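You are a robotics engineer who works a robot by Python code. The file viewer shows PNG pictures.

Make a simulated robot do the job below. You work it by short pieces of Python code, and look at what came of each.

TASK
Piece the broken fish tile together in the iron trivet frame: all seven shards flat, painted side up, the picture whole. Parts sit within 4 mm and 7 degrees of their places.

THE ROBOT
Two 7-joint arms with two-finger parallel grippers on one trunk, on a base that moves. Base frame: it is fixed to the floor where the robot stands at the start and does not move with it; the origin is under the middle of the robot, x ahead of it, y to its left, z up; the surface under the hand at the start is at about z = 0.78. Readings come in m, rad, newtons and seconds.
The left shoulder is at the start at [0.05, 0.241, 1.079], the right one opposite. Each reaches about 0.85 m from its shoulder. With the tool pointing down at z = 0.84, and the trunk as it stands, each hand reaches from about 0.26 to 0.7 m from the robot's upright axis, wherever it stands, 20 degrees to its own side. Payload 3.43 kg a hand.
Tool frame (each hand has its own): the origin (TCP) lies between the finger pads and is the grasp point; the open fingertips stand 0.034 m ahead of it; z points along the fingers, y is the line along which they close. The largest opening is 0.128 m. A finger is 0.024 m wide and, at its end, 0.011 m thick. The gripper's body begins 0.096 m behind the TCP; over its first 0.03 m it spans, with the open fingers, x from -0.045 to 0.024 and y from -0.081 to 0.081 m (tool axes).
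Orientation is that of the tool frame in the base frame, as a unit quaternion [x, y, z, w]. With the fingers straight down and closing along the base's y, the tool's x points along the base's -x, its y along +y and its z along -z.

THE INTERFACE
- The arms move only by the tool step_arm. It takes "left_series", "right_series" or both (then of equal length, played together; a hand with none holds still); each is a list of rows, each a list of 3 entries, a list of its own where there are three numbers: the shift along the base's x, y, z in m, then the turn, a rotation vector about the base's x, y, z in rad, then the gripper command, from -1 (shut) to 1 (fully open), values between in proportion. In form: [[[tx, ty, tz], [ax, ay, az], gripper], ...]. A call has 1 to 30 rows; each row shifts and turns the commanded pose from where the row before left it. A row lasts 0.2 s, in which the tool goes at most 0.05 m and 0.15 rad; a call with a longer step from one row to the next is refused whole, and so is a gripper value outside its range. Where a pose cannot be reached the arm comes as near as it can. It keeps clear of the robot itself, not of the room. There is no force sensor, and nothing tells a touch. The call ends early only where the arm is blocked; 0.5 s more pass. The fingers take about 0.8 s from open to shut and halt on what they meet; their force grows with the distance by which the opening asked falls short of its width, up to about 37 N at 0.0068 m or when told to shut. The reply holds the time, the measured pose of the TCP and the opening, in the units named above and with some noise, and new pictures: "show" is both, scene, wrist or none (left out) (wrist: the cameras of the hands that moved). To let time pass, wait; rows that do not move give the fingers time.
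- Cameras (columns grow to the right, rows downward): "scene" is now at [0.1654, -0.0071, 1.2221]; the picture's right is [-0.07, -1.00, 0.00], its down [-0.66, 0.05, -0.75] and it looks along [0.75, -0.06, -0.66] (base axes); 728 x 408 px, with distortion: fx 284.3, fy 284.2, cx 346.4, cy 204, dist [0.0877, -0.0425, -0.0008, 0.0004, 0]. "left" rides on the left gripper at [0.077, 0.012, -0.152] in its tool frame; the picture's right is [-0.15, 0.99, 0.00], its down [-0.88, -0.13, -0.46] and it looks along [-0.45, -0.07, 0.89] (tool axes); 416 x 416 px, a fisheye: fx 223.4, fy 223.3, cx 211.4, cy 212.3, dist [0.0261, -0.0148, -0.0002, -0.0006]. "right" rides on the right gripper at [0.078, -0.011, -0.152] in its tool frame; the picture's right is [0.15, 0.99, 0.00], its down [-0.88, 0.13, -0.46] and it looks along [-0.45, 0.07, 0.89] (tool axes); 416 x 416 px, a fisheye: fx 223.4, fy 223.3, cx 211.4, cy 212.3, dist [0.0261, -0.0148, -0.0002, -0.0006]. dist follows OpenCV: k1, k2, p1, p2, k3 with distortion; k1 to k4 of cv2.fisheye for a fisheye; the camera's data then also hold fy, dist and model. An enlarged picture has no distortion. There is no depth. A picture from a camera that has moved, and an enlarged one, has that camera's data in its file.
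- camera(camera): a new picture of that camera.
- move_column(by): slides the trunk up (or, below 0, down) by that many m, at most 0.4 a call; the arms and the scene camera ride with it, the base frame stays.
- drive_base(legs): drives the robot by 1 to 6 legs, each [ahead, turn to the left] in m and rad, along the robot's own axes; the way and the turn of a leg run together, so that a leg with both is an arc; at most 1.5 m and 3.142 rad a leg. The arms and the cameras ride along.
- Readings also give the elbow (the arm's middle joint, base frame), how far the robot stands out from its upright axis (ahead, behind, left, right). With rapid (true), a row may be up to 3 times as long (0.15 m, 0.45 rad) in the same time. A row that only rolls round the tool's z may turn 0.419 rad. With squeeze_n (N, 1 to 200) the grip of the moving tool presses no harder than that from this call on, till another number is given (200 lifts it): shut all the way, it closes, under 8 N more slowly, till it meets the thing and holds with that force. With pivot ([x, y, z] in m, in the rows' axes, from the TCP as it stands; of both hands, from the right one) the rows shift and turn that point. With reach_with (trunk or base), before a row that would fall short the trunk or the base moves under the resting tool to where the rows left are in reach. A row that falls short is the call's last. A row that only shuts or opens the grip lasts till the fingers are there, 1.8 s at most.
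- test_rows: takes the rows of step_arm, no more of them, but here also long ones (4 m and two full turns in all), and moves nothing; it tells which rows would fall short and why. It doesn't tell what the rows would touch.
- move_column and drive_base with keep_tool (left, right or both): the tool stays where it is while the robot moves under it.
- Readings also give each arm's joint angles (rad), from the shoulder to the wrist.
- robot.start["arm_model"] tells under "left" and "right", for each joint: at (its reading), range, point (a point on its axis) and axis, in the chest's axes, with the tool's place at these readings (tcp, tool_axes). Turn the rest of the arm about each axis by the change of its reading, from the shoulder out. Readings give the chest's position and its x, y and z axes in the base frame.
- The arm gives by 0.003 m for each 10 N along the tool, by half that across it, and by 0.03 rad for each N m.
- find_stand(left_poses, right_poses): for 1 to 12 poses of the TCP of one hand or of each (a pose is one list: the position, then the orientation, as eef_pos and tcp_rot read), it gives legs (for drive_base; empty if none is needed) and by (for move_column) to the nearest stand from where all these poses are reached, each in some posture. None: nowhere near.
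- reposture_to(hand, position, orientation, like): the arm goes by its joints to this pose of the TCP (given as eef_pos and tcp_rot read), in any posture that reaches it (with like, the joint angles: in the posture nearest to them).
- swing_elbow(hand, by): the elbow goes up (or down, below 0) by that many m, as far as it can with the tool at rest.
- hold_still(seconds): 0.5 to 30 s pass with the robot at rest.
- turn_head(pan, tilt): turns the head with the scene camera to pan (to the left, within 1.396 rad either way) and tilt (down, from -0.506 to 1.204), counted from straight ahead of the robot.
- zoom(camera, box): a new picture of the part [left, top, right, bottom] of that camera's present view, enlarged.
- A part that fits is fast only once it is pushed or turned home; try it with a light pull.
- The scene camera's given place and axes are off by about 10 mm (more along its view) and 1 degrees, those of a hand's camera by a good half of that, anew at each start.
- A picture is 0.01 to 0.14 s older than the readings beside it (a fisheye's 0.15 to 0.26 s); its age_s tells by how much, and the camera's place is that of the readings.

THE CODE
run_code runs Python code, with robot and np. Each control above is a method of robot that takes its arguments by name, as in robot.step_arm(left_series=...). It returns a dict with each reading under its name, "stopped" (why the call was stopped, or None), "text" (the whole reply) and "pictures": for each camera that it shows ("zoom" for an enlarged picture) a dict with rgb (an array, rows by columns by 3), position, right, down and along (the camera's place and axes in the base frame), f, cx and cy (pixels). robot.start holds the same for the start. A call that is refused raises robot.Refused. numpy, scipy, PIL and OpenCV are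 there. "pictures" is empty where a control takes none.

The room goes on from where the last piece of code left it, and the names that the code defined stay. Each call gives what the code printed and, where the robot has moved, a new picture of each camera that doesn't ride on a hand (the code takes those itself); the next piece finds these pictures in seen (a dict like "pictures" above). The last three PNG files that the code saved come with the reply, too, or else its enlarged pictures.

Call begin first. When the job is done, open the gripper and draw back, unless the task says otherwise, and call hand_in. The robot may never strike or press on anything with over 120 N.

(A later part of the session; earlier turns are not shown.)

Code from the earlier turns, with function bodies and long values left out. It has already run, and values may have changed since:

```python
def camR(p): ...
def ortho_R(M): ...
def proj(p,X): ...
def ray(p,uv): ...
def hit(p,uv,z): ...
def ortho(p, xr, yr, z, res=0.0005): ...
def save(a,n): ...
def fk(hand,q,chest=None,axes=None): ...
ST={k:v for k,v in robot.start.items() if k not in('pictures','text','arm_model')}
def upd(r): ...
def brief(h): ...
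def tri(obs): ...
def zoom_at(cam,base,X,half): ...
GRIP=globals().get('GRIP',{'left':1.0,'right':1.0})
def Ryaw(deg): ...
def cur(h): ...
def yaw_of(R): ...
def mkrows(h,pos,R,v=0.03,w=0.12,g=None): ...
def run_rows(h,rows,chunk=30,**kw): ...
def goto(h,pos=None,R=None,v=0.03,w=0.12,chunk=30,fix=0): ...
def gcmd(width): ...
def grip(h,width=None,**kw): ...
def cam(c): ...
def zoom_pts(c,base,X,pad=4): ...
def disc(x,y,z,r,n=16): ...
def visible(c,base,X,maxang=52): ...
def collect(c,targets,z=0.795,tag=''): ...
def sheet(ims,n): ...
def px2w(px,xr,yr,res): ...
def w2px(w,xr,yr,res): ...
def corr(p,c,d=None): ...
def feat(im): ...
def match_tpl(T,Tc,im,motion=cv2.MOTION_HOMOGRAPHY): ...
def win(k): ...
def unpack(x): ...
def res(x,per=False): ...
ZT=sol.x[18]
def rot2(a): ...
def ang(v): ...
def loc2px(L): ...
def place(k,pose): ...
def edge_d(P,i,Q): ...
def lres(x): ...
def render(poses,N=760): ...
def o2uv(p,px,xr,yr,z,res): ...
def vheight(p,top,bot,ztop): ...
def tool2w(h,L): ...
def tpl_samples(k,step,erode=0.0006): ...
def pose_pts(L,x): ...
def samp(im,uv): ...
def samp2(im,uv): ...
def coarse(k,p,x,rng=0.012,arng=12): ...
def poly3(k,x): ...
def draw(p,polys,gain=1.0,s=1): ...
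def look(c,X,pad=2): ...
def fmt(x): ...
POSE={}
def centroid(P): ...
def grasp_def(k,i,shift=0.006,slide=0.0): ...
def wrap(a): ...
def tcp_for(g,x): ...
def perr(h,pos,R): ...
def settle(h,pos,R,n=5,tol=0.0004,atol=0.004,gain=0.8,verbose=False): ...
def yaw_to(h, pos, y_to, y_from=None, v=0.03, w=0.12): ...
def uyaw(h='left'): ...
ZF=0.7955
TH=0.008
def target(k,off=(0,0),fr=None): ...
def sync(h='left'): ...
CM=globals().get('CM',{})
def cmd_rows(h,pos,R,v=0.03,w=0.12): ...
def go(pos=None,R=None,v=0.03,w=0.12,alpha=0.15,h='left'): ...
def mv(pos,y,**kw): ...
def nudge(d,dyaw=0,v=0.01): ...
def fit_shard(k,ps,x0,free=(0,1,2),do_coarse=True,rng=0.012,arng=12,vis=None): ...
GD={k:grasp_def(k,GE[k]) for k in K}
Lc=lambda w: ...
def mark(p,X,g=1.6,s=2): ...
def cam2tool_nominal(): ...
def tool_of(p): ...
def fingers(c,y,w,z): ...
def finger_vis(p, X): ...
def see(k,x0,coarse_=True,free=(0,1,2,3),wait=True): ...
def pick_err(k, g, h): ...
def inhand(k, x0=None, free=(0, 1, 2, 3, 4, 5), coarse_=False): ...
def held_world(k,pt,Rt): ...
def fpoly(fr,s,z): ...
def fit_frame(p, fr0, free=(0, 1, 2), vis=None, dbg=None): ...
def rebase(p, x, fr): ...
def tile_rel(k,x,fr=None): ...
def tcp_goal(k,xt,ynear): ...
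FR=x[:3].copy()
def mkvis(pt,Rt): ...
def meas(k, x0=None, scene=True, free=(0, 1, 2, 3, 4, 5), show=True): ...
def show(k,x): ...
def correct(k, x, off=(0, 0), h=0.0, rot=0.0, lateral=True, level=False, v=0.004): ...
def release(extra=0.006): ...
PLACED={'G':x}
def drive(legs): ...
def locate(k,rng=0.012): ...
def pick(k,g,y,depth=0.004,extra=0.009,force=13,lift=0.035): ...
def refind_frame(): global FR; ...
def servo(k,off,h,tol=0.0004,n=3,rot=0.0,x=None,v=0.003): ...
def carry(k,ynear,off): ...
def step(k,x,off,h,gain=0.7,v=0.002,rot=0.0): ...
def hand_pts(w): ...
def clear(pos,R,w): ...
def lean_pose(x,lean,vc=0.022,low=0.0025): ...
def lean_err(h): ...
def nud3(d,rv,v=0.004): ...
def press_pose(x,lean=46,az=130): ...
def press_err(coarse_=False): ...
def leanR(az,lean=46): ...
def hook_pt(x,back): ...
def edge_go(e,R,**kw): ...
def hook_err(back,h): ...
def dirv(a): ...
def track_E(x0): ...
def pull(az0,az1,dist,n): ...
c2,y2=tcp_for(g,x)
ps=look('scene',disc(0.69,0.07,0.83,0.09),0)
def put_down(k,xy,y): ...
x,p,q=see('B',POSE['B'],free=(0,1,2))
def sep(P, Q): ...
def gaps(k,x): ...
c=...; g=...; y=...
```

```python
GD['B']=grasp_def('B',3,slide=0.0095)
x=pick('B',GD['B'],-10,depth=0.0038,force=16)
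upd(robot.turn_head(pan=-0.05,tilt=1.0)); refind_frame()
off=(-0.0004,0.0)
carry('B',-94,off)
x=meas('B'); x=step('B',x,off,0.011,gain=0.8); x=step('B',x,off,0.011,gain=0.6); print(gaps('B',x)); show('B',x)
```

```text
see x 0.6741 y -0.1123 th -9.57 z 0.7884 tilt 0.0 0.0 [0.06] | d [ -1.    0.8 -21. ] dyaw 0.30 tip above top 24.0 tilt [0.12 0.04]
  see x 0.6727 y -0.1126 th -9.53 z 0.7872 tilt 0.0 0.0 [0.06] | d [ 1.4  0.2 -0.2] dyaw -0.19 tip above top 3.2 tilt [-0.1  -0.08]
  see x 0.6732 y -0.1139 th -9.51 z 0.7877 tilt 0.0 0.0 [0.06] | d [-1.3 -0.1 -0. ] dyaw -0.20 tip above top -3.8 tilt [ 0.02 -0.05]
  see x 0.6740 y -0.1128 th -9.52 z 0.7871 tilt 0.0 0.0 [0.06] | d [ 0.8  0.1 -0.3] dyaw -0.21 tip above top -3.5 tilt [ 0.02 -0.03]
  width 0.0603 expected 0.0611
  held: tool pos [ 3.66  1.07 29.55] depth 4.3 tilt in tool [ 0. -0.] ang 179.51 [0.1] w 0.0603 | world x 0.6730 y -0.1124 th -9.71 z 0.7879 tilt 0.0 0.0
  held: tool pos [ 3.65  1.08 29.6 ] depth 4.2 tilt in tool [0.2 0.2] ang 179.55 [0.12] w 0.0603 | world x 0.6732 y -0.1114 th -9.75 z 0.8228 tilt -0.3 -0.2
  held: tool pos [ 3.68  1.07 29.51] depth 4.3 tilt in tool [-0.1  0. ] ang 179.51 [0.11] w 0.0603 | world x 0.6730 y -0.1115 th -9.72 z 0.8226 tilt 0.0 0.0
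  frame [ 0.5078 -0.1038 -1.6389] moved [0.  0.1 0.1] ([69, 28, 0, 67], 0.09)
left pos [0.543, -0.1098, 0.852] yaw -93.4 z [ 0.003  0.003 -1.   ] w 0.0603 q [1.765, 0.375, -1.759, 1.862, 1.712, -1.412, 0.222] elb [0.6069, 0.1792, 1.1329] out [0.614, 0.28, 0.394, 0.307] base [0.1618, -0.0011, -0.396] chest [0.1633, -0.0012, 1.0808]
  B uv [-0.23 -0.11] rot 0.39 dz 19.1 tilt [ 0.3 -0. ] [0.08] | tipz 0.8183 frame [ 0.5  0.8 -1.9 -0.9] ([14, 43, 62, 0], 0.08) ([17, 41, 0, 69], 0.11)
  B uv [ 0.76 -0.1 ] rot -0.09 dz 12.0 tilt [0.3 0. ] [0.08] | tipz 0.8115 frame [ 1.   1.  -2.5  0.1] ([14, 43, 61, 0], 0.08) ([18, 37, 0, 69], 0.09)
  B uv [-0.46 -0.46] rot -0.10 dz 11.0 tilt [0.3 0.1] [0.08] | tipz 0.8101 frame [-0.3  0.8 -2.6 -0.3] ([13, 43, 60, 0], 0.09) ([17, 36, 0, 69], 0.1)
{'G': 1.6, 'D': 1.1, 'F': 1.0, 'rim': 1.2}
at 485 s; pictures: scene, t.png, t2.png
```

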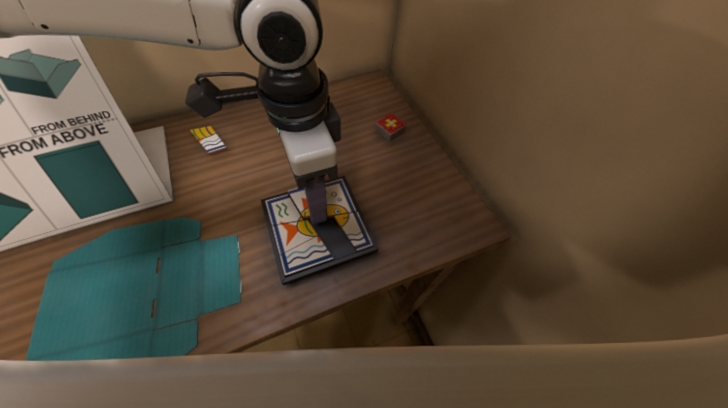

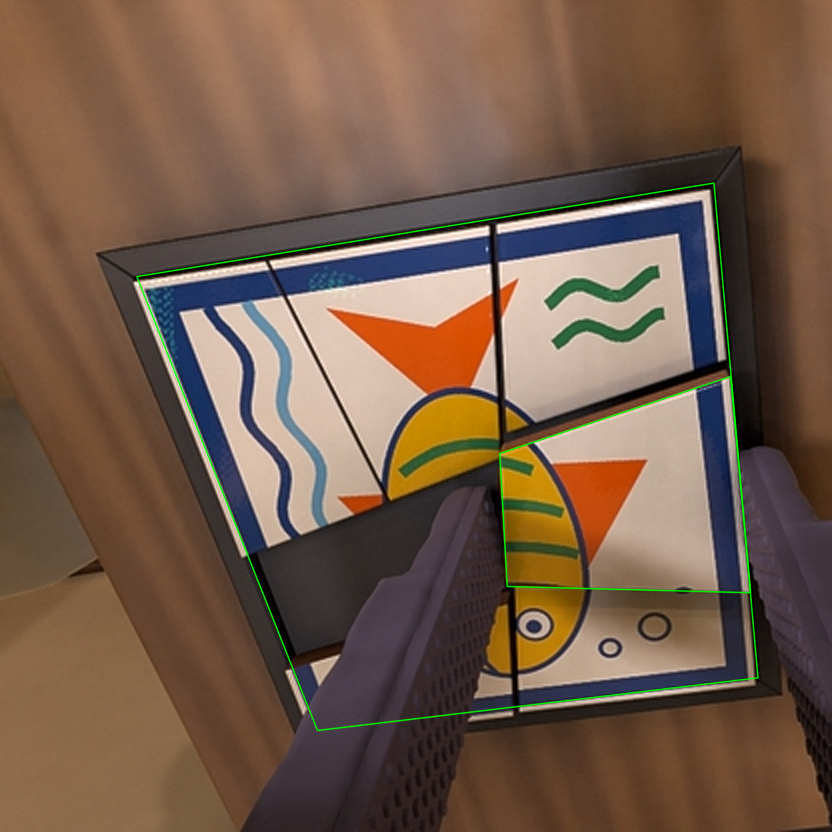

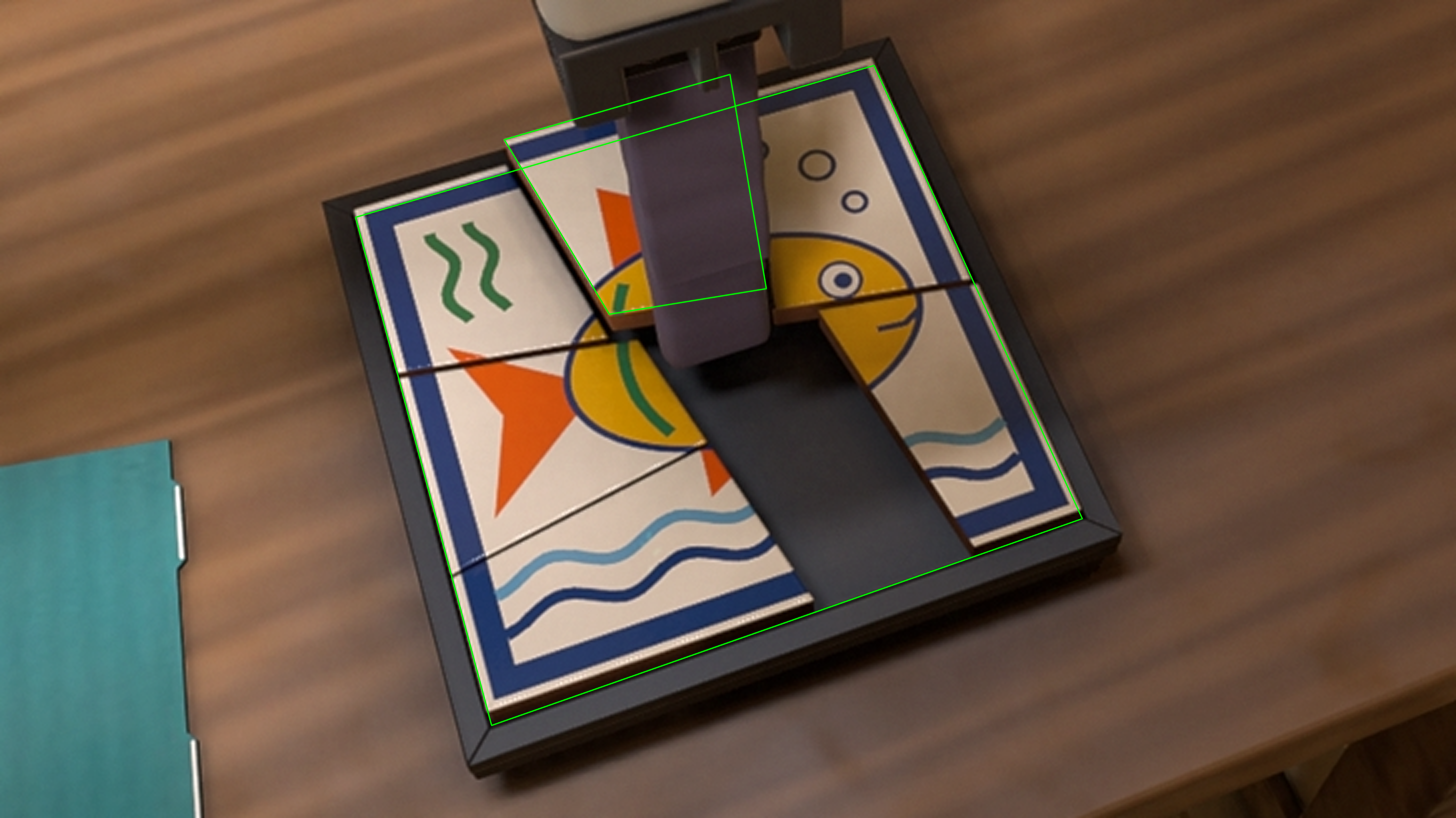

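```python
for h in (0.0088,0.006,0.003):
    x=step('B',x,(-0.0004,-0.0002),h,gain=0.4); print(gaps('B',x))
    if tile_rel('B',x)[2]>h*1000+1.6: print('not sinking'); break
show('B',x)
```

```text
B uv [-1.11 -0.21] rot -0.06 dz 9.0 tilt [0.2 0. ] [0.08] | tipz 0.8081 frame [ 0.2  0.6 -2.4 -0.2] ([12, 44, 61, 0], 0.09) ([16, 35, 0, 69], 0.1)
{'G': 1.7, 'D': 1.8, 'F': 0.3, 'rim': 0.9}
  B uv [ 0.02 -0.58] rot -0.07 dz 6.2 tilt [0.3 0. ] [0.08] | tipz 0.8053 frame [-0.9 -0.6 -3.5  0.4] ([8, 43, 61, 0], 0.08) ([17, 33, 0, 69], 0.08)
{'G': 1.5, 'D': 0.6, 'F': 1.4, 'rim': 1.3}
  B uv [-0.17 -0.31] rot -0.09 dz 2.8 tilt [ 0.3 -0. ] [0.08] | tipz 0.8019 frame [ 0.6  0.2 -0.4 -0.7] ([6, 43, 61, 0], 0.09) ([17, 32, 0, 69], 0.09)
{'G': 1.8, 'D': 0.8, 'F': 1.3, 'rim': 1.0}
at 489 s; pictures: scene, t.png, t2.png
```

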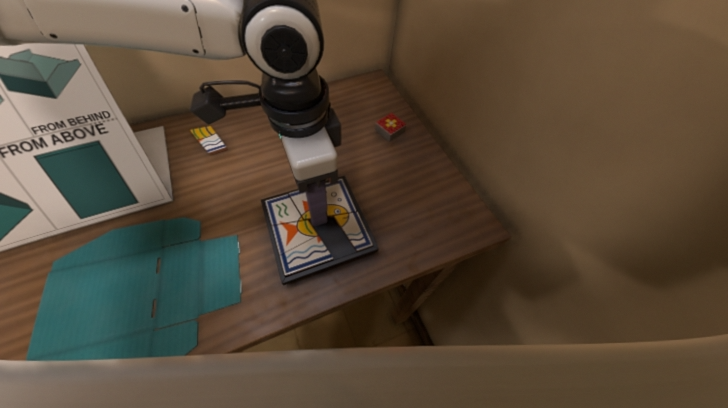

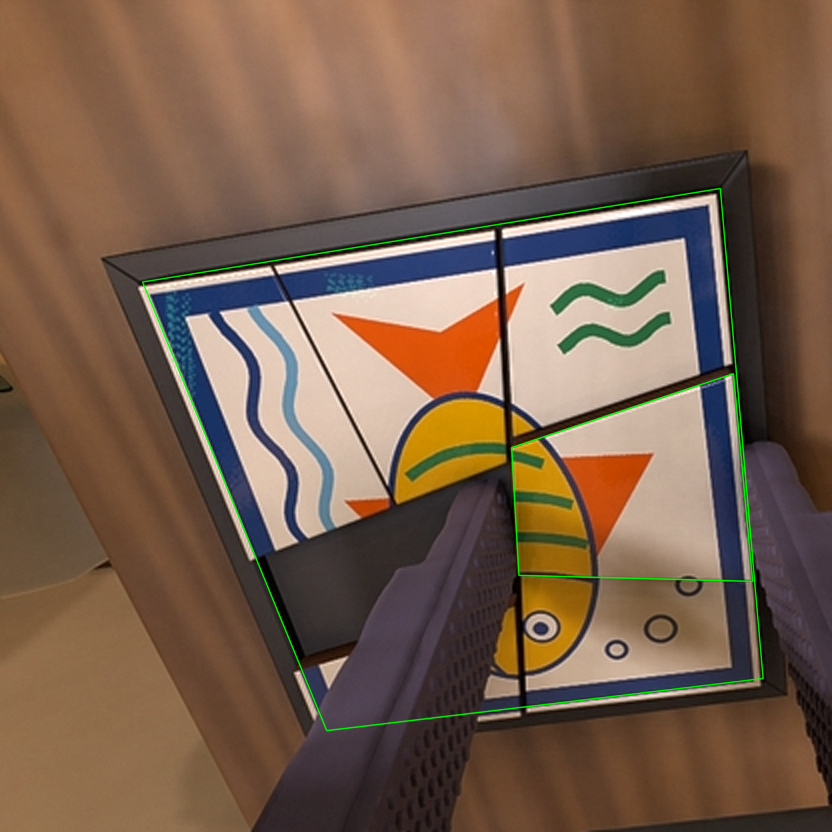

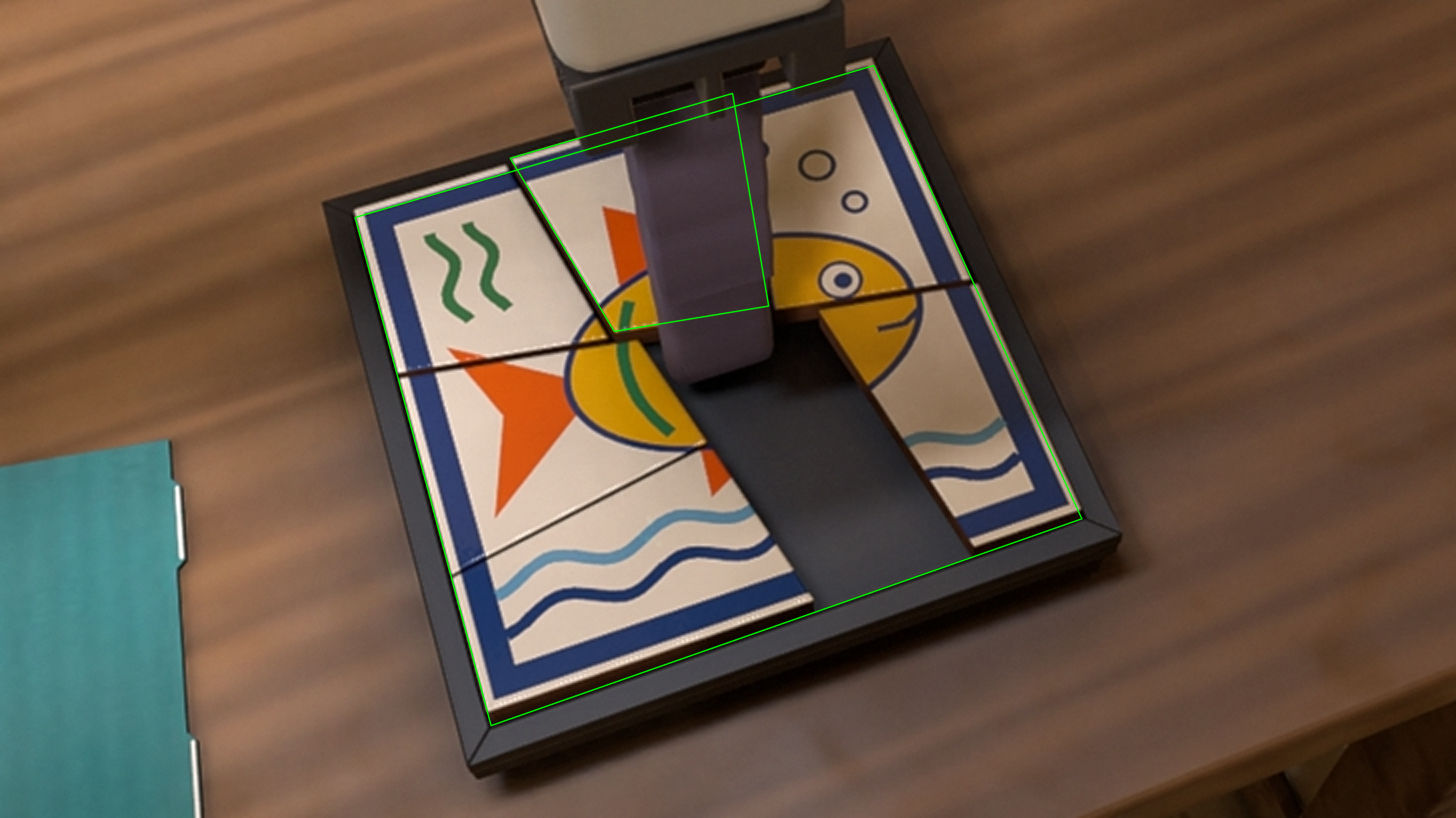

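```python
nudge([0.0007,0,0.0002]); x=meas('B'); print(gaps('B',x))
print(release(0.005)); nudge([0,0,0.03],v=0.008); x[3]=ZF+TH; PLACED['B']=meas('B',x)
mv((0.58,-0.1,0.9),-4)
for k in 'BCDEFG': PLACED[k]=meas(k,np.r_[PLACED[k][:3],ZF+TH,0,0])
show('B',PLACED['B'])
for off in [(0,0),(0,-0.0003),(0,-0.0006)]: print(off,gaps('A',target('A',np.array(off))))
```

```text
B uv [-0.23 -0.28] rot -0.06 dz 2.7 tilt [ 0.3 -0. ] [0.08] | tipz 0.8019 frame [ 0.5  0.2 -0.5 -0.8] ([6, 43, 61, 0], 0.1) ([17, 32, 0, 69], 0.09)
{'G': 1.8, 'D': 0.9, 'F': 1.2, 'rim': 0.9}
0.0658
  B uv [0.11 0.65] rot -0.19 dz 0.2 tilt [ 0.3 -0. ] [0.08] | tipz 0.8323 frame [ 0.7  0.6 -3.4  0.6] ([13, 45, 58, 0], 0.09) ([16, 50, 0, 69], 0.11)
  B uv [0.15 0.61] rot -0.22 dz 0.3 tilt [ 0.1 -0.1] [0.13, 0.06] | tipz 0.8673 frame [ 0.6 -0.6 -1.7 -0.7] ([13, 48, 69, 68], 0.06) ([69, 16, 0, 68], 0.07)
  C uv [ 0.54 -0.52] rot -0.23 dz -0.3 tilt [1.1 0.3] [0.1, 0.17] | tipz 0.8672 frame [ 0.6 -0.6 -1.4 -0.7] ([12, 50, 67, 67], 0.06) ([69, 15, 0, 69], 0.06)
  D uv [-0.24 -0.2 ] rot -0.11 dz 0.4 tilt [0.6 0.1] [0.14, 0.12] | tipz 0.8672 frame [ 0.6 -0.7 -1.2 -0.7] ([13, 48, 68, 67], 0.06) ([69, 15, 0, 69], 0.06)
  E uv [-0.59  0.2 ] rot -0.27 dz -0.1 tilt [ 0.  -0.4] [0.17, 0.12] | tipz 0.8672 frame [ 0.5 -0.7 -1.4 -0.7] ([12, 51, 69, 68], 0.05) ([69, 15, 0, 69], 0.06)
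  F uv [-0.26 -0.28] rot -0.00 dz 0.3 tilt [ 0.4 -0.1] [0.14, 0.08] | tipz 0.8672 frame [ 0.5 -0.7 -1.4 -0.7] ([12, 49, 69, 67], 0.05) ([69, 13, 0, 68], 0.06)
  G uv [-0.29 -0.65] rot -0.25 dz 0.5 tilt [0.2 0.8] [0.24, 0.05] | tipz 0.8672 frame [ 0.5 -0.7 -1.4 -0.7] ([13, 50, 69, 67], 0.05) ([69, 15, 0, 68], 0.07)
(0, 0) {'G': 1.8, 'C': 1.6, 'D': 1.0, 'E': 1.8, 'B': 2.0, 'rim': 0.8}
(0, -0.0003) {'G': 1.8, 'C': 1.7, 'D': 1.3, 'E': 1.8, 'B': 2.3, 'rim': 0.5}
(0, -0.0006) {'G': 1.7, 'C': 1.7, 'D': 1.6, 'E': 1.7, 'B': 2.6, 'rim': 0.2}
at 499 s; pictures: scene, t.png, t2.png
```

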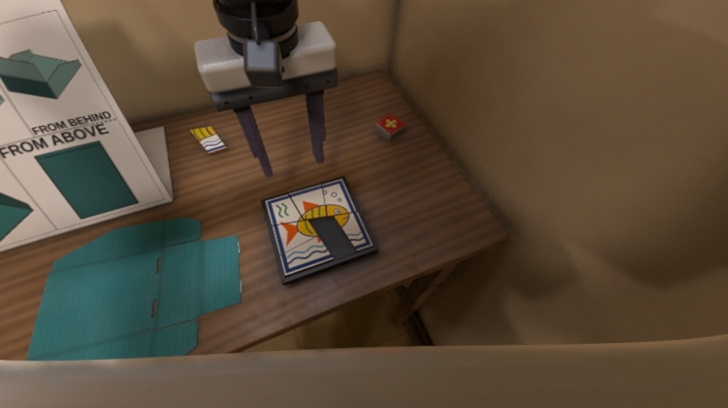

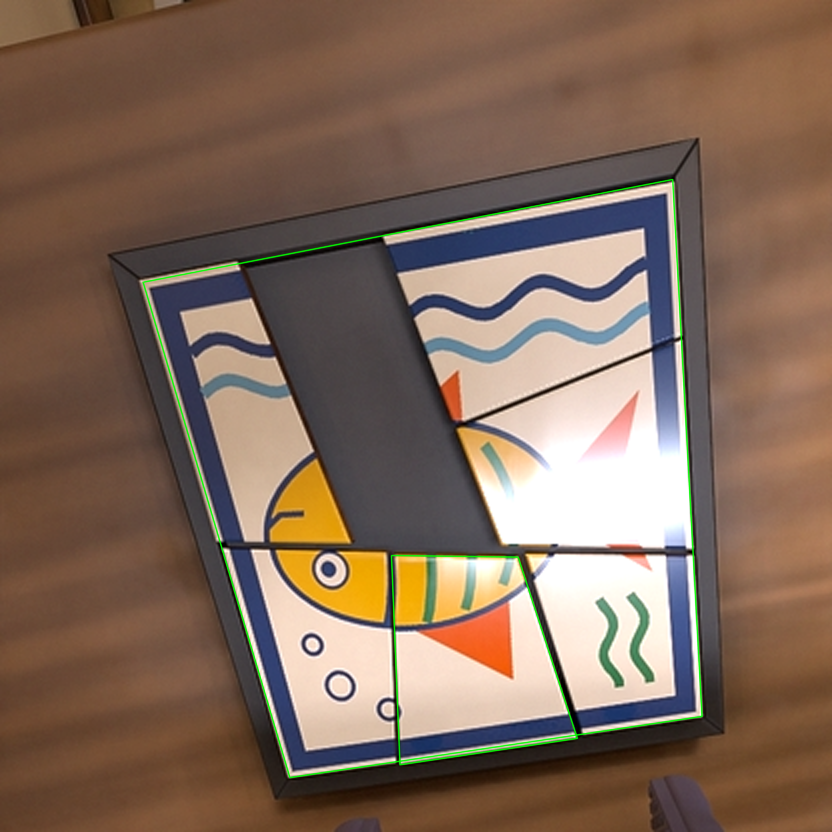

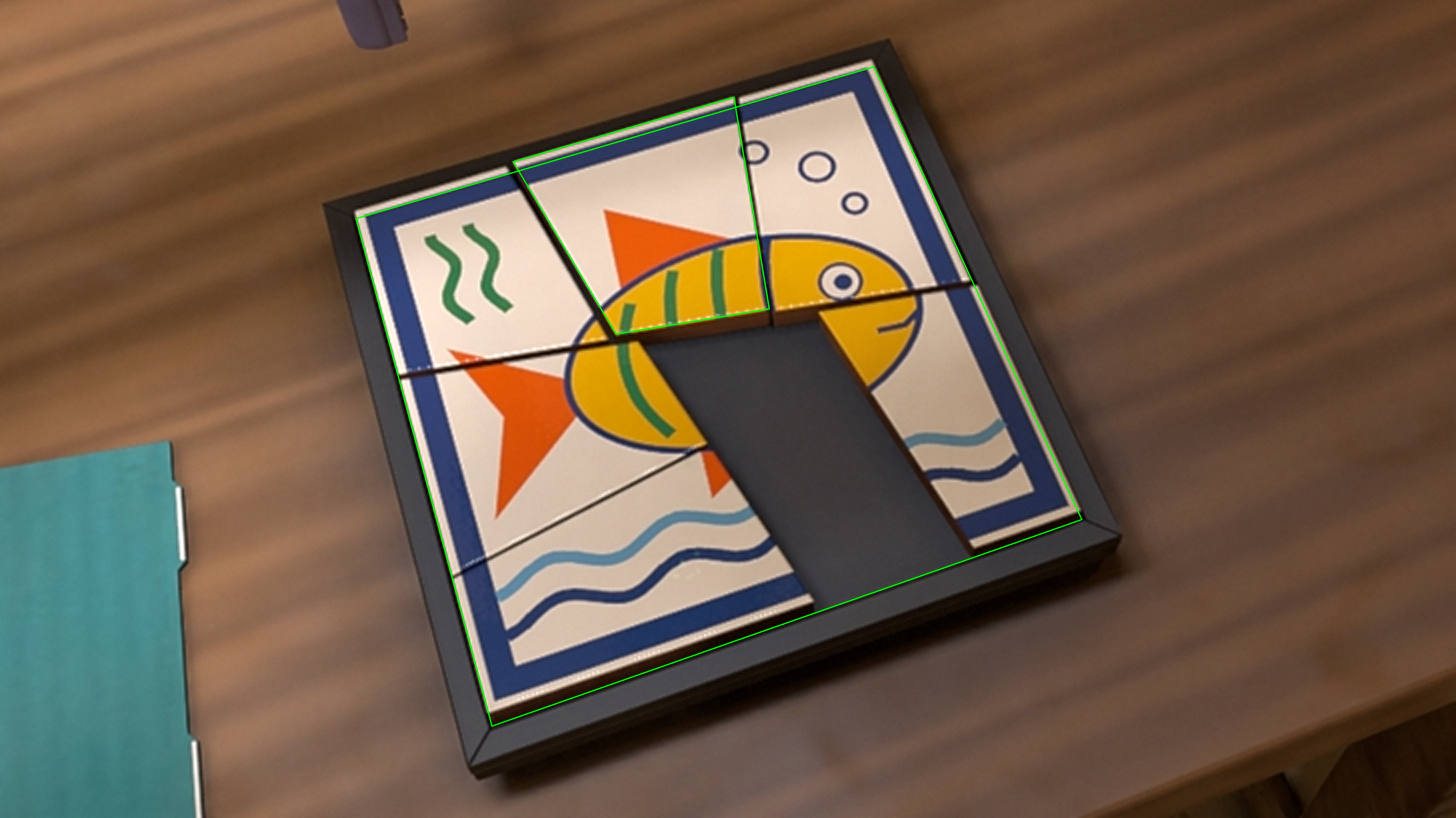

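```python
mv((0.64,-0.14,0.9),92); brief('left')
upd(robot.turn_head(pan=0.45,tilt=0.65)); locate('A')
sc=corr(cam('scene'),'scene'); ps=corr(zoom_pts('scene',sc,np.array([[0.66,0.1,0.78],[0.84,0.1,1.05],[0.88,-0.05,0.78]]),4),'scene'); PC=ps
save(draw(ps,[np.array([[0.868,-0.05,0.78],[0.874,0.07,0.78]]),np.array([[0.6585,0.0985,0.78],[0.8318,0.0954,1.0377]])],1.5,2),'t.png')
gA=grasp_def('A',2); c,y=tcp_for(gA,POSE['A']); print(c,y)
```

```text
left pos [0.6405, -0.1384, 0.8996] yaw 91.9 z [ 0.006  0.    -1.   ] w 0.0658 q [2.063, 0.213, -2.105, 1.442, 2.122, -1.265, 3.011] elb [0.575, 0.1433, 1.2159] out [0.614, 0.28, 0.36, 0.307] base [0.1618, -0.0011, -0.396] chest [0.1635, 0.0, 1.0799]
  locate A x 0.7724 y 0.0170 th -86.59 z 0.7881 tilt 0.0 0.0 [0.05] moved [ 0.7  0.8 -1. ]
[0.7725 0.0117] 92.40899277881488
at 504 s; pictures: scene, t.png
```

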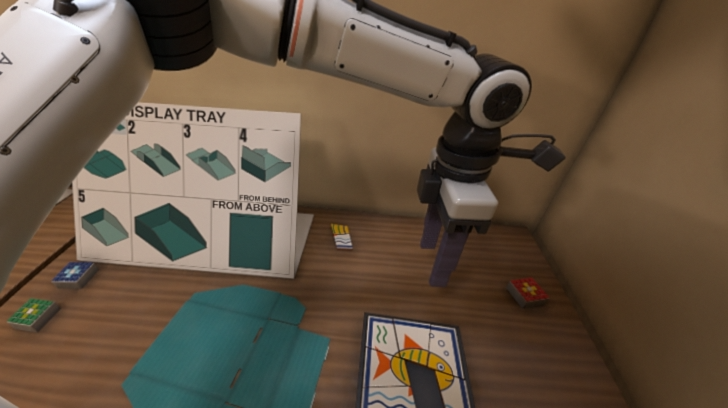

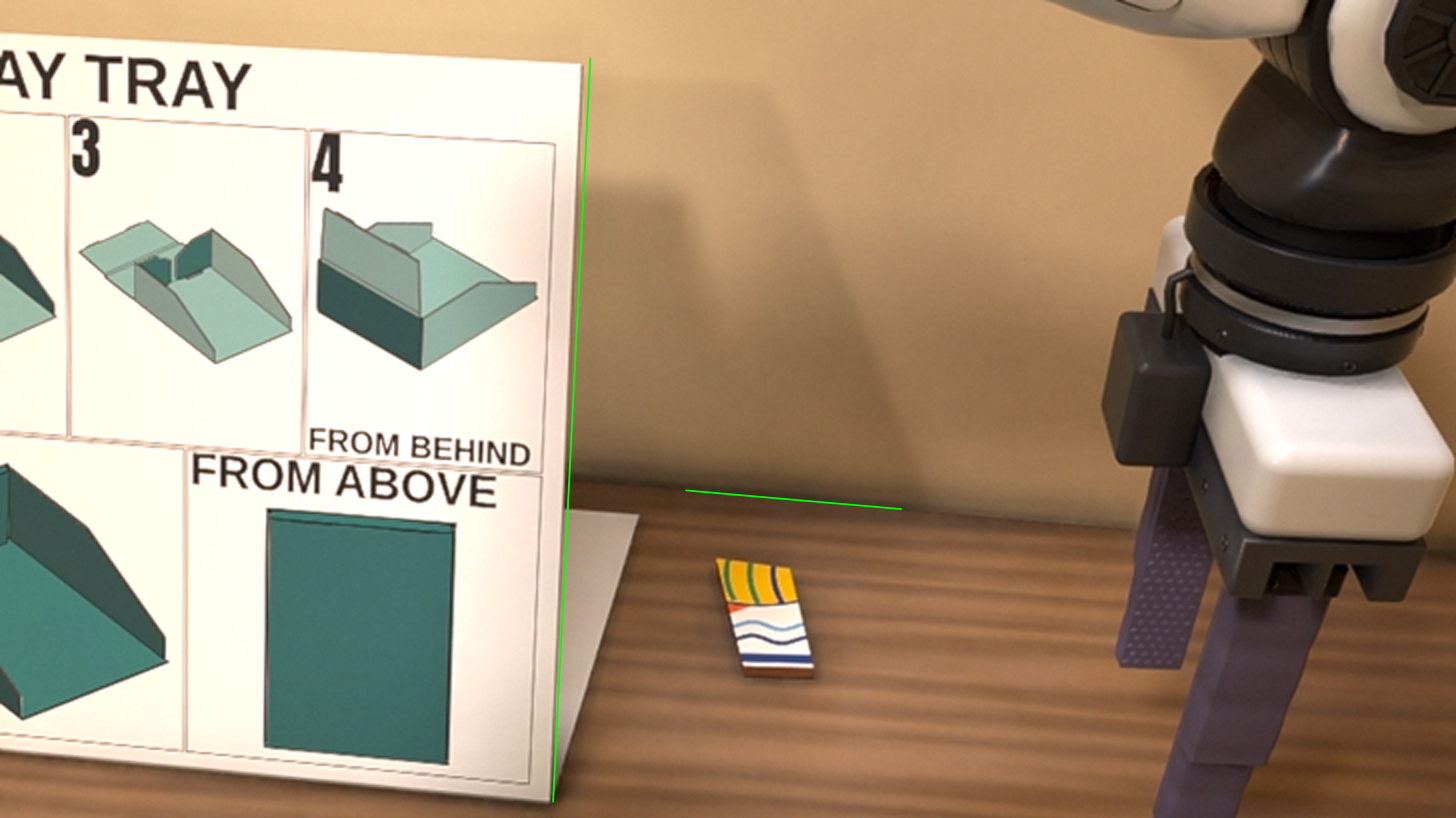

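```python
GRIP['left']=gcmd(gA['w']+0.008)
r1,_,_=cmd_rows('left',(0.745,-0.01,0.86),Ryaw(y)); print(robot.test_rows(left_series=r1+[[[0.0275,0.0217,-0.015],[0,0,0],0.2]]+[[[0,0,-0.027],[0,0,0],0.2]])['text'])
go((0.745,-0.01,0.86),y,v=0.015); brief('left')
d,dy,p,x=pick_err('A',gA,0.012)
nudge([d[0]-0.008,d[1]-0.005,d[2]],dy,v=0.005); brief('left')
d,dy,p,x=pick_err('A',gA,0.012)
save(draw(corr(cam('left'),'left'),[],1.5,2),'t.png')
save(draw(look('scene',np.array([[0.66,0.1,0.78],[0.84,0.1,1.1],[0.88,-0.1,0.78]]),4),[],1.5,2),'t2.png')
```

```text
every row is in reach
left pos [0.7466, -0.0095, 0.8622] yaw 92.4 z [ 0.003  0.    -1.   ] w 0.0797 q [1.998, 0.522, -2.213, 1.396, 2.026, -1.253, 2.69] elb [0.5923, 0.235, 1.1817] out [0.614, 0.28, 0.457, 0.307] base [0.1618, -0.0011, -0.396] chest [0.1626, 0.0002, 1.0789]
  see x 0.7729 y 0.0172 th -86.66 z 0.7858 tilt 0.0 0.0 [0.09] | d [ 26.5  23.4 -29.2] dyaw -0.06 tip above top 41.2 tilt [ 0.15 -0.03]
left pos [0.7646, 0.0078, 0.8318] yaw 92.4 z [ 0.004 -0.001 -1.   ] w 0.0797 q [1.944, 0.539, -2.25, 1.353, 2.012, -1.201, 2.628] elb [0.5988, 0.2376, 1.1715] out [0.62, 0.28, 0.462, 0.307] base [0.1618, -0.0011, -0.396] chest [0.1624, 0.0002, 1.0787]
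  see x 0.7737 y 0.0174 th -86.51 z 0.7869 tilt 0.0 0.0 [0.09] | d [9.1 5.5 0.4] dyaw -0.03 tip above top 11.6 tilt [0.23 0.11]
at 509 s; pictures: scene, t.png, t2.png
```

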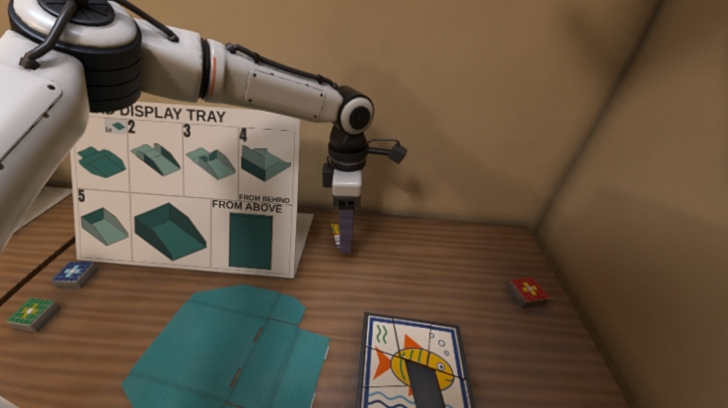

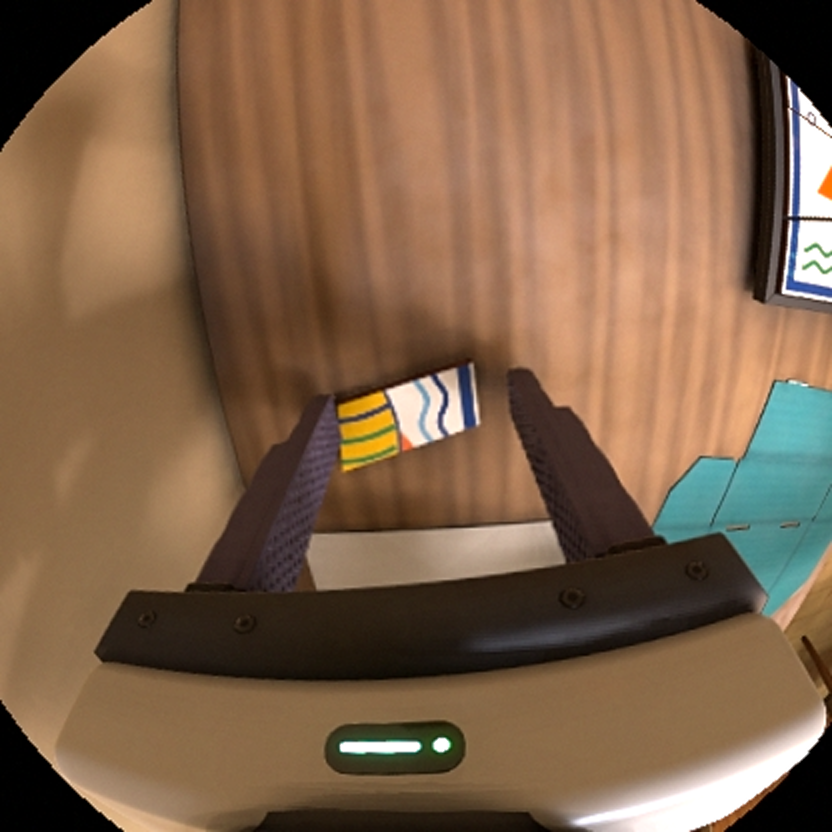

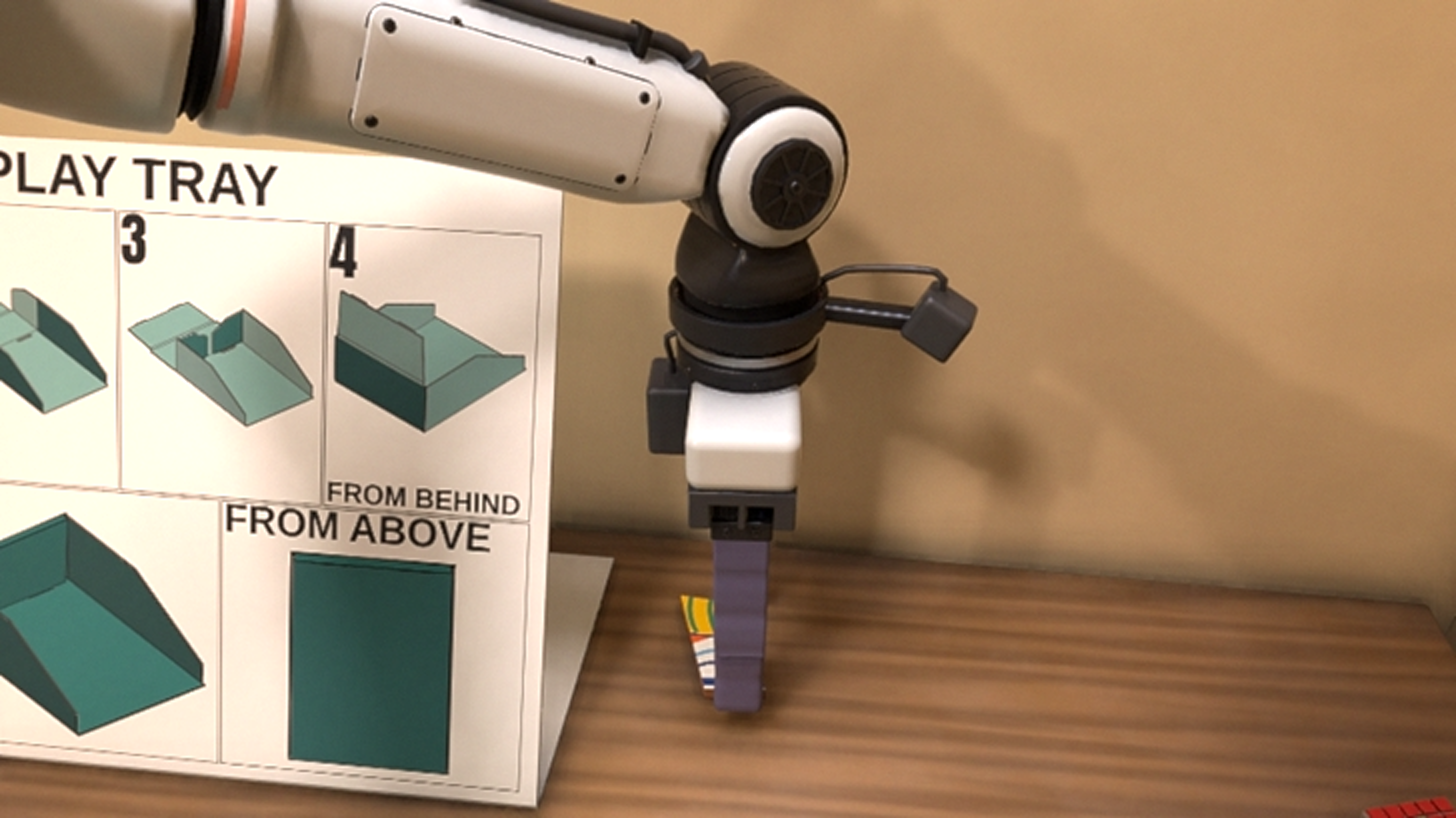

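```python
nudge(d+[0,0,-0.009],dy,v=0.003); d,dy,p,x=pick_err('A',gA,0.003)
nudge(d+[0,0,-0.007],dy*0.5,v=0.003); d,dy,p,x=pick_err('A',gA,-0.004)
if abs(d[2])>0.0009 or np.abs(d[:2]).max()>0.0015: nudge(d*0.7); d,dy,p,x=pick_err('A',gA,-0.004)
print(grip('left',None,squeeze_n=13),gA['w'])
x,p=inhand('A',x,coarse_=True,free=(0,1,2,3))
nudge([-0.002,0,0.008],v=0.003); x,p=inhand('A')
mv(CM['left'][0]+[-0.04,-0.04,0],uyaw()-10,v=0.01)
put_down('A',(0.68,-0.1),60)
x,p,q=see('A',POSE['A'],free=(0,1,2)); POSE['A']=x; print(fmt(x),q)
for i in(1,3):
    g=grasp_def('A',i,shift=0.004); print(i,g,tcp_for(g,x),tcp_for(g,target('A')))
```

```text
see x 0.7738 y 0.0170 th -86.49 z 0.7863 tilt 0.0 0.0 [0.1] | d [ 0.7 -0.7  0.6] dyaw -0.02 tip above top 2.4 tilt [0.19 0.08]
  see x 0.7727 y 0.0178 th -86.50 z 0.7870 tilt 0.0 0.0 [0.1] | d [-1.   0.3  0.3] dyaw 0.02 tip above top -4.3 tilt [0.27 0.06]
0.0701 0.07119786699689769
  held: tool pos [-5.6  -0.05 29.95] depth 3.9 tilt in tool [-0.  -0.3] ang -0.86 [0.11] w 0.0701 | world x 0.7737 y 0.0178 th -86.68 z 0.7867 tilt 0.0 0.0
  held: tool pos [-5.6  -0.   29.82] depth 4.0 tilt in tool [ 0.3 -0.3] ang -0.83 [0.11] w 0.0701 | world x 0.7726 y 0.0179 th -86.78 z 0.7939 tilt 0.3 -0.1
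  held: tool pos [-5.76 -0.04 30.23] depth 3.6 tilt in tool [ 0.4 -0.3] ang -0.79 [0.19] w 0.0701 | world x 0.6826 y -0.0958 th -119.16 z 0.7981 tilt 0.5 0.4
  held: tool pos [-5.76 -0.07 30.24] depth 3.6 tilt in tool [ 0.3 -0.2] ang -0.80 [0.19] w 0.0701 | world x 0.6837 y -0.0971 th -119.17 z 0.7881 tilt 0.5 0.4
0.078
x 0.6840 y -0.0961 th -119.15 z 0.7881 tilt 0.0 0.0 [0.15]
1 {'c': array([ 0.0001, -0.0032]), 'n': array([0.9862, 0.1655]), 'w': np.float64(0.03447334380786691), 'span': (np.float64(0.021138722973962114), np.float64(0.04513872297396211), np.float64(0.06940915861677886), np.float64(0.06342867862059313), np.float64(-0.013199578208623573))} (array([ 0.6811, -0.0947]), np.float64(160.37533898008138)) (array([ 0.4731, -0.1174]), np.float64(-173.41342236915776))
3 {'c': array([ 0.0008, -0.003 ]), 'n': array([-0.9758, -0.2184]), 'w': np.float64(0.03447444897571207), 'span': (np.float64(0.01744221395918108), np.float64(0.04144221395918108), np.float64(0.07673982358966244), np.float64(0.06160129680748767), np.float64(-0.0077069525993151014))} (array([ 0.681 , -0.0954]), np.float64(-16.534740750506785)) (array([ 0.4732, -0.1181]), np.float64(9.676497900254105))
at 525 s; pictures: scene, 1532_zoom.png, 1536_zoom.png, 1541_zoom.png
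```

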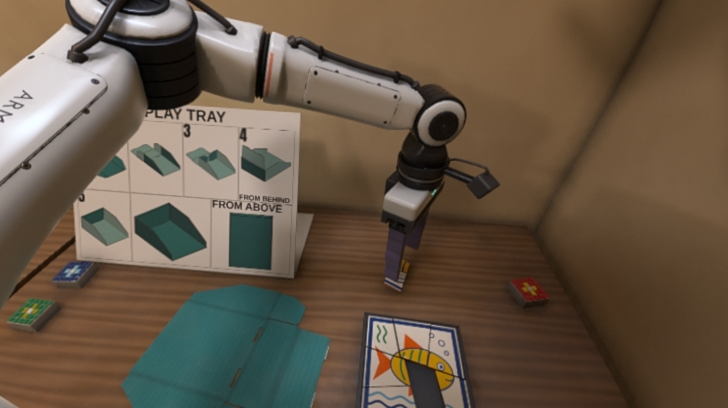

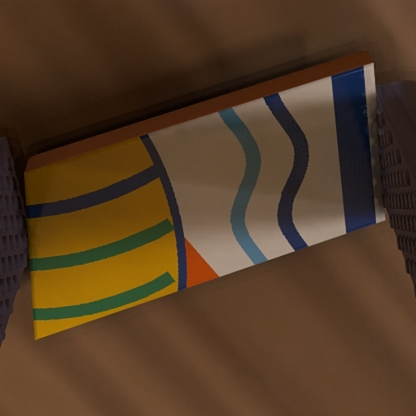

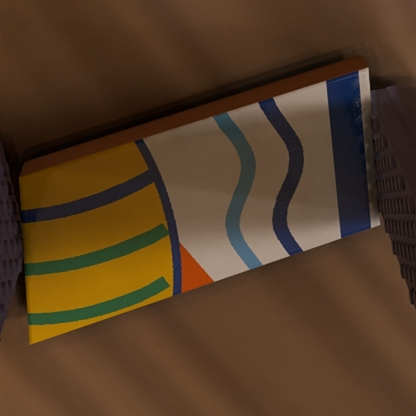

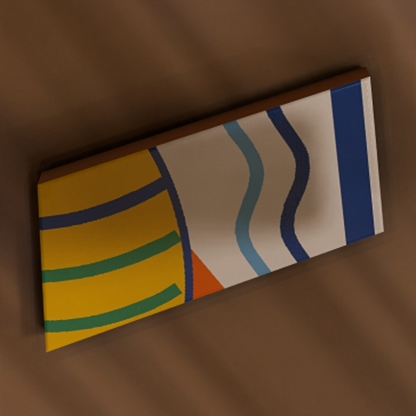

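```python
GD['A']=grasp_def('A',1,shift=0.004)
mv((0.66,-0.1,0.89),-60); mv((0.67,-0.1,0.89),-199)
x=pick('A',GD['A'],-199,depth=0.0021,force=12)
upd(robot.turn_head(pan=-0.05,tilt=1.03)); refind_frame()
off=(0.0,-0.0003)
carry('A',-173,off)
x=meas('A'); x=step('A',x,off,0.011,gain=0.8); x=step('A',x,off,0.011,gain=0.6); print(gaps('A',x)); show('A',x)
```

```text
see x 0.6830 y -0.0957 th -119.12 z 0.7865 tilt 0.0 0.0 [0.1] | d [ -2.7   0.5 -21.2] dyaw 0.26 tip above top 24.2 tilt [ 0.06 -0.18]
  see x 0.6827 y -0.0963 th -119.19 z 0.7863 tilt 0.0 0.0 [0.12] | d [ 0.6 -0.  -0.4] dyaw -0.27 tip above top 3.4 tilt [ 0.07 -0.18]
  see x 0.6826 y -0.0960 th -119.03 z 0.7871 tilt 0.0 0.0 [0.13] | d [-0.4 -0.1 -0.2] dyaw 0.26 tip above top -1.9 tilt [ 0.05 -0.15]
  width 0.0334 expected 0.0345
  held: tool pos [ 2.9   0.3  31.96] depth 1.8 tilt in tool [0.1 0.1] ang 99.37 [0.15] w 0.0334 | world x 0.6828 y -0.0958 th -119.13 z 0.7871 tilt 0.0 0.0
Traceback (most recent call last):
  File "code77", line 4, in <module>
    x=pick('A',GD['A'],-199,depth=0.0021,force=12)
  File "code32", line 13, in inhand
    x,p,q=see(k,x0,coarse_,free,False); pt,Rt=tool_of(p)
          ~~~^^^^^^^^^^^^^^^^^^^^^^^^^
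RuntimeError: poor fit [0.37] x 0.6857 y -0.0967 th -118.30 z 0.8224 tilt -4.7 5.8
at 544 s; pictures: scene, bad.png
```

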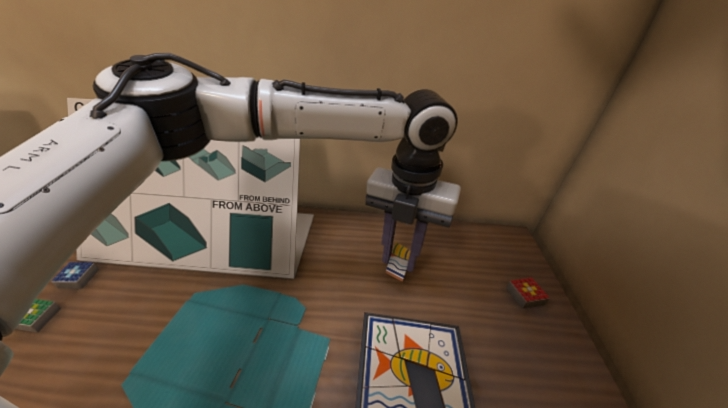

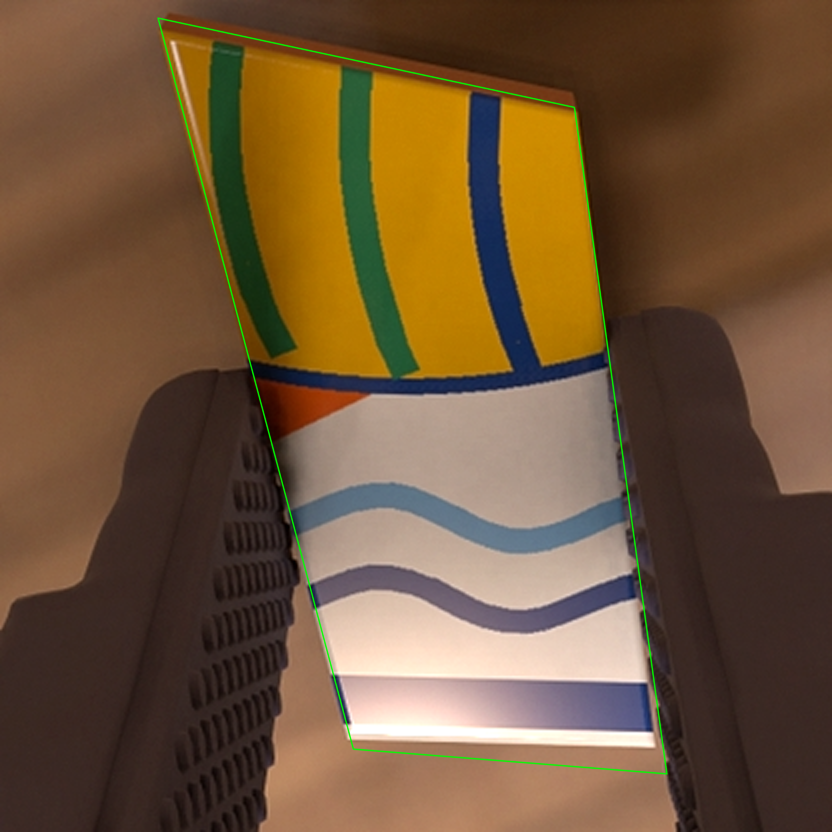

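```python
upd(robot.hold_still(seconds=0.5)); x0=held_world('A',*cur('left')); pl=look('left',poly3('A',x0),8); ps=look('scene',poly3('A',x0),6); vis=mkvis(*tool_of(pl)); pt,Rt=tool_of(pl)
best=None
for t in (-15,-7,7,15):
    xi=x0.copy(); xi[4:6]=Rt[:2,1]*np.radians(t)
    try: x,q=fit_shard('A',[pl,ps],xi,free=range(6),do_coarse=False,vis=vis); print(t,fmt(x),q)
    except Exception as e: print(e); continue
    if best is None or sum(q)<best[0]: best=(sum(q),x)
x=best[1]; print(poly3('A',x),ST['left_gripper_width'])
save(draw(pl,[poly3('A',x)],1.2,2),'t.png'); save(draw(ps,[poly3('A',x)],1.3,2),'t2.png')
```

```text
-15 x 0.6837 y -0.0967 th -117.27 z 0.8232 tilt 5.3 11.7 [0.52, 0.55]
-7 x 0.6843 y -0.0965 th -118.16 z 0.8213 tilt -0.7 5.2 [0.46, 0.55]
7 x 0.6849 y -0.0968 th -119.22 z 0.8204 tilt 0.0 -0.3 [0.21, 0.17]
15 x 0.6842 y -0.0965 th -120.67 z 0.8205 tilt -3.3 -6.3 [0.4, 0.67]
[[ 0.7321 -0.093   0.8206]
 [ 0.7075 -0.1228  0.8205]
 [ 0.6421 -0.0994  0.8202]
 [ 0.6586 -0.0711  0.8203]] 0.0334
at 545 s; pictures: scene, t.png, t2.png
```

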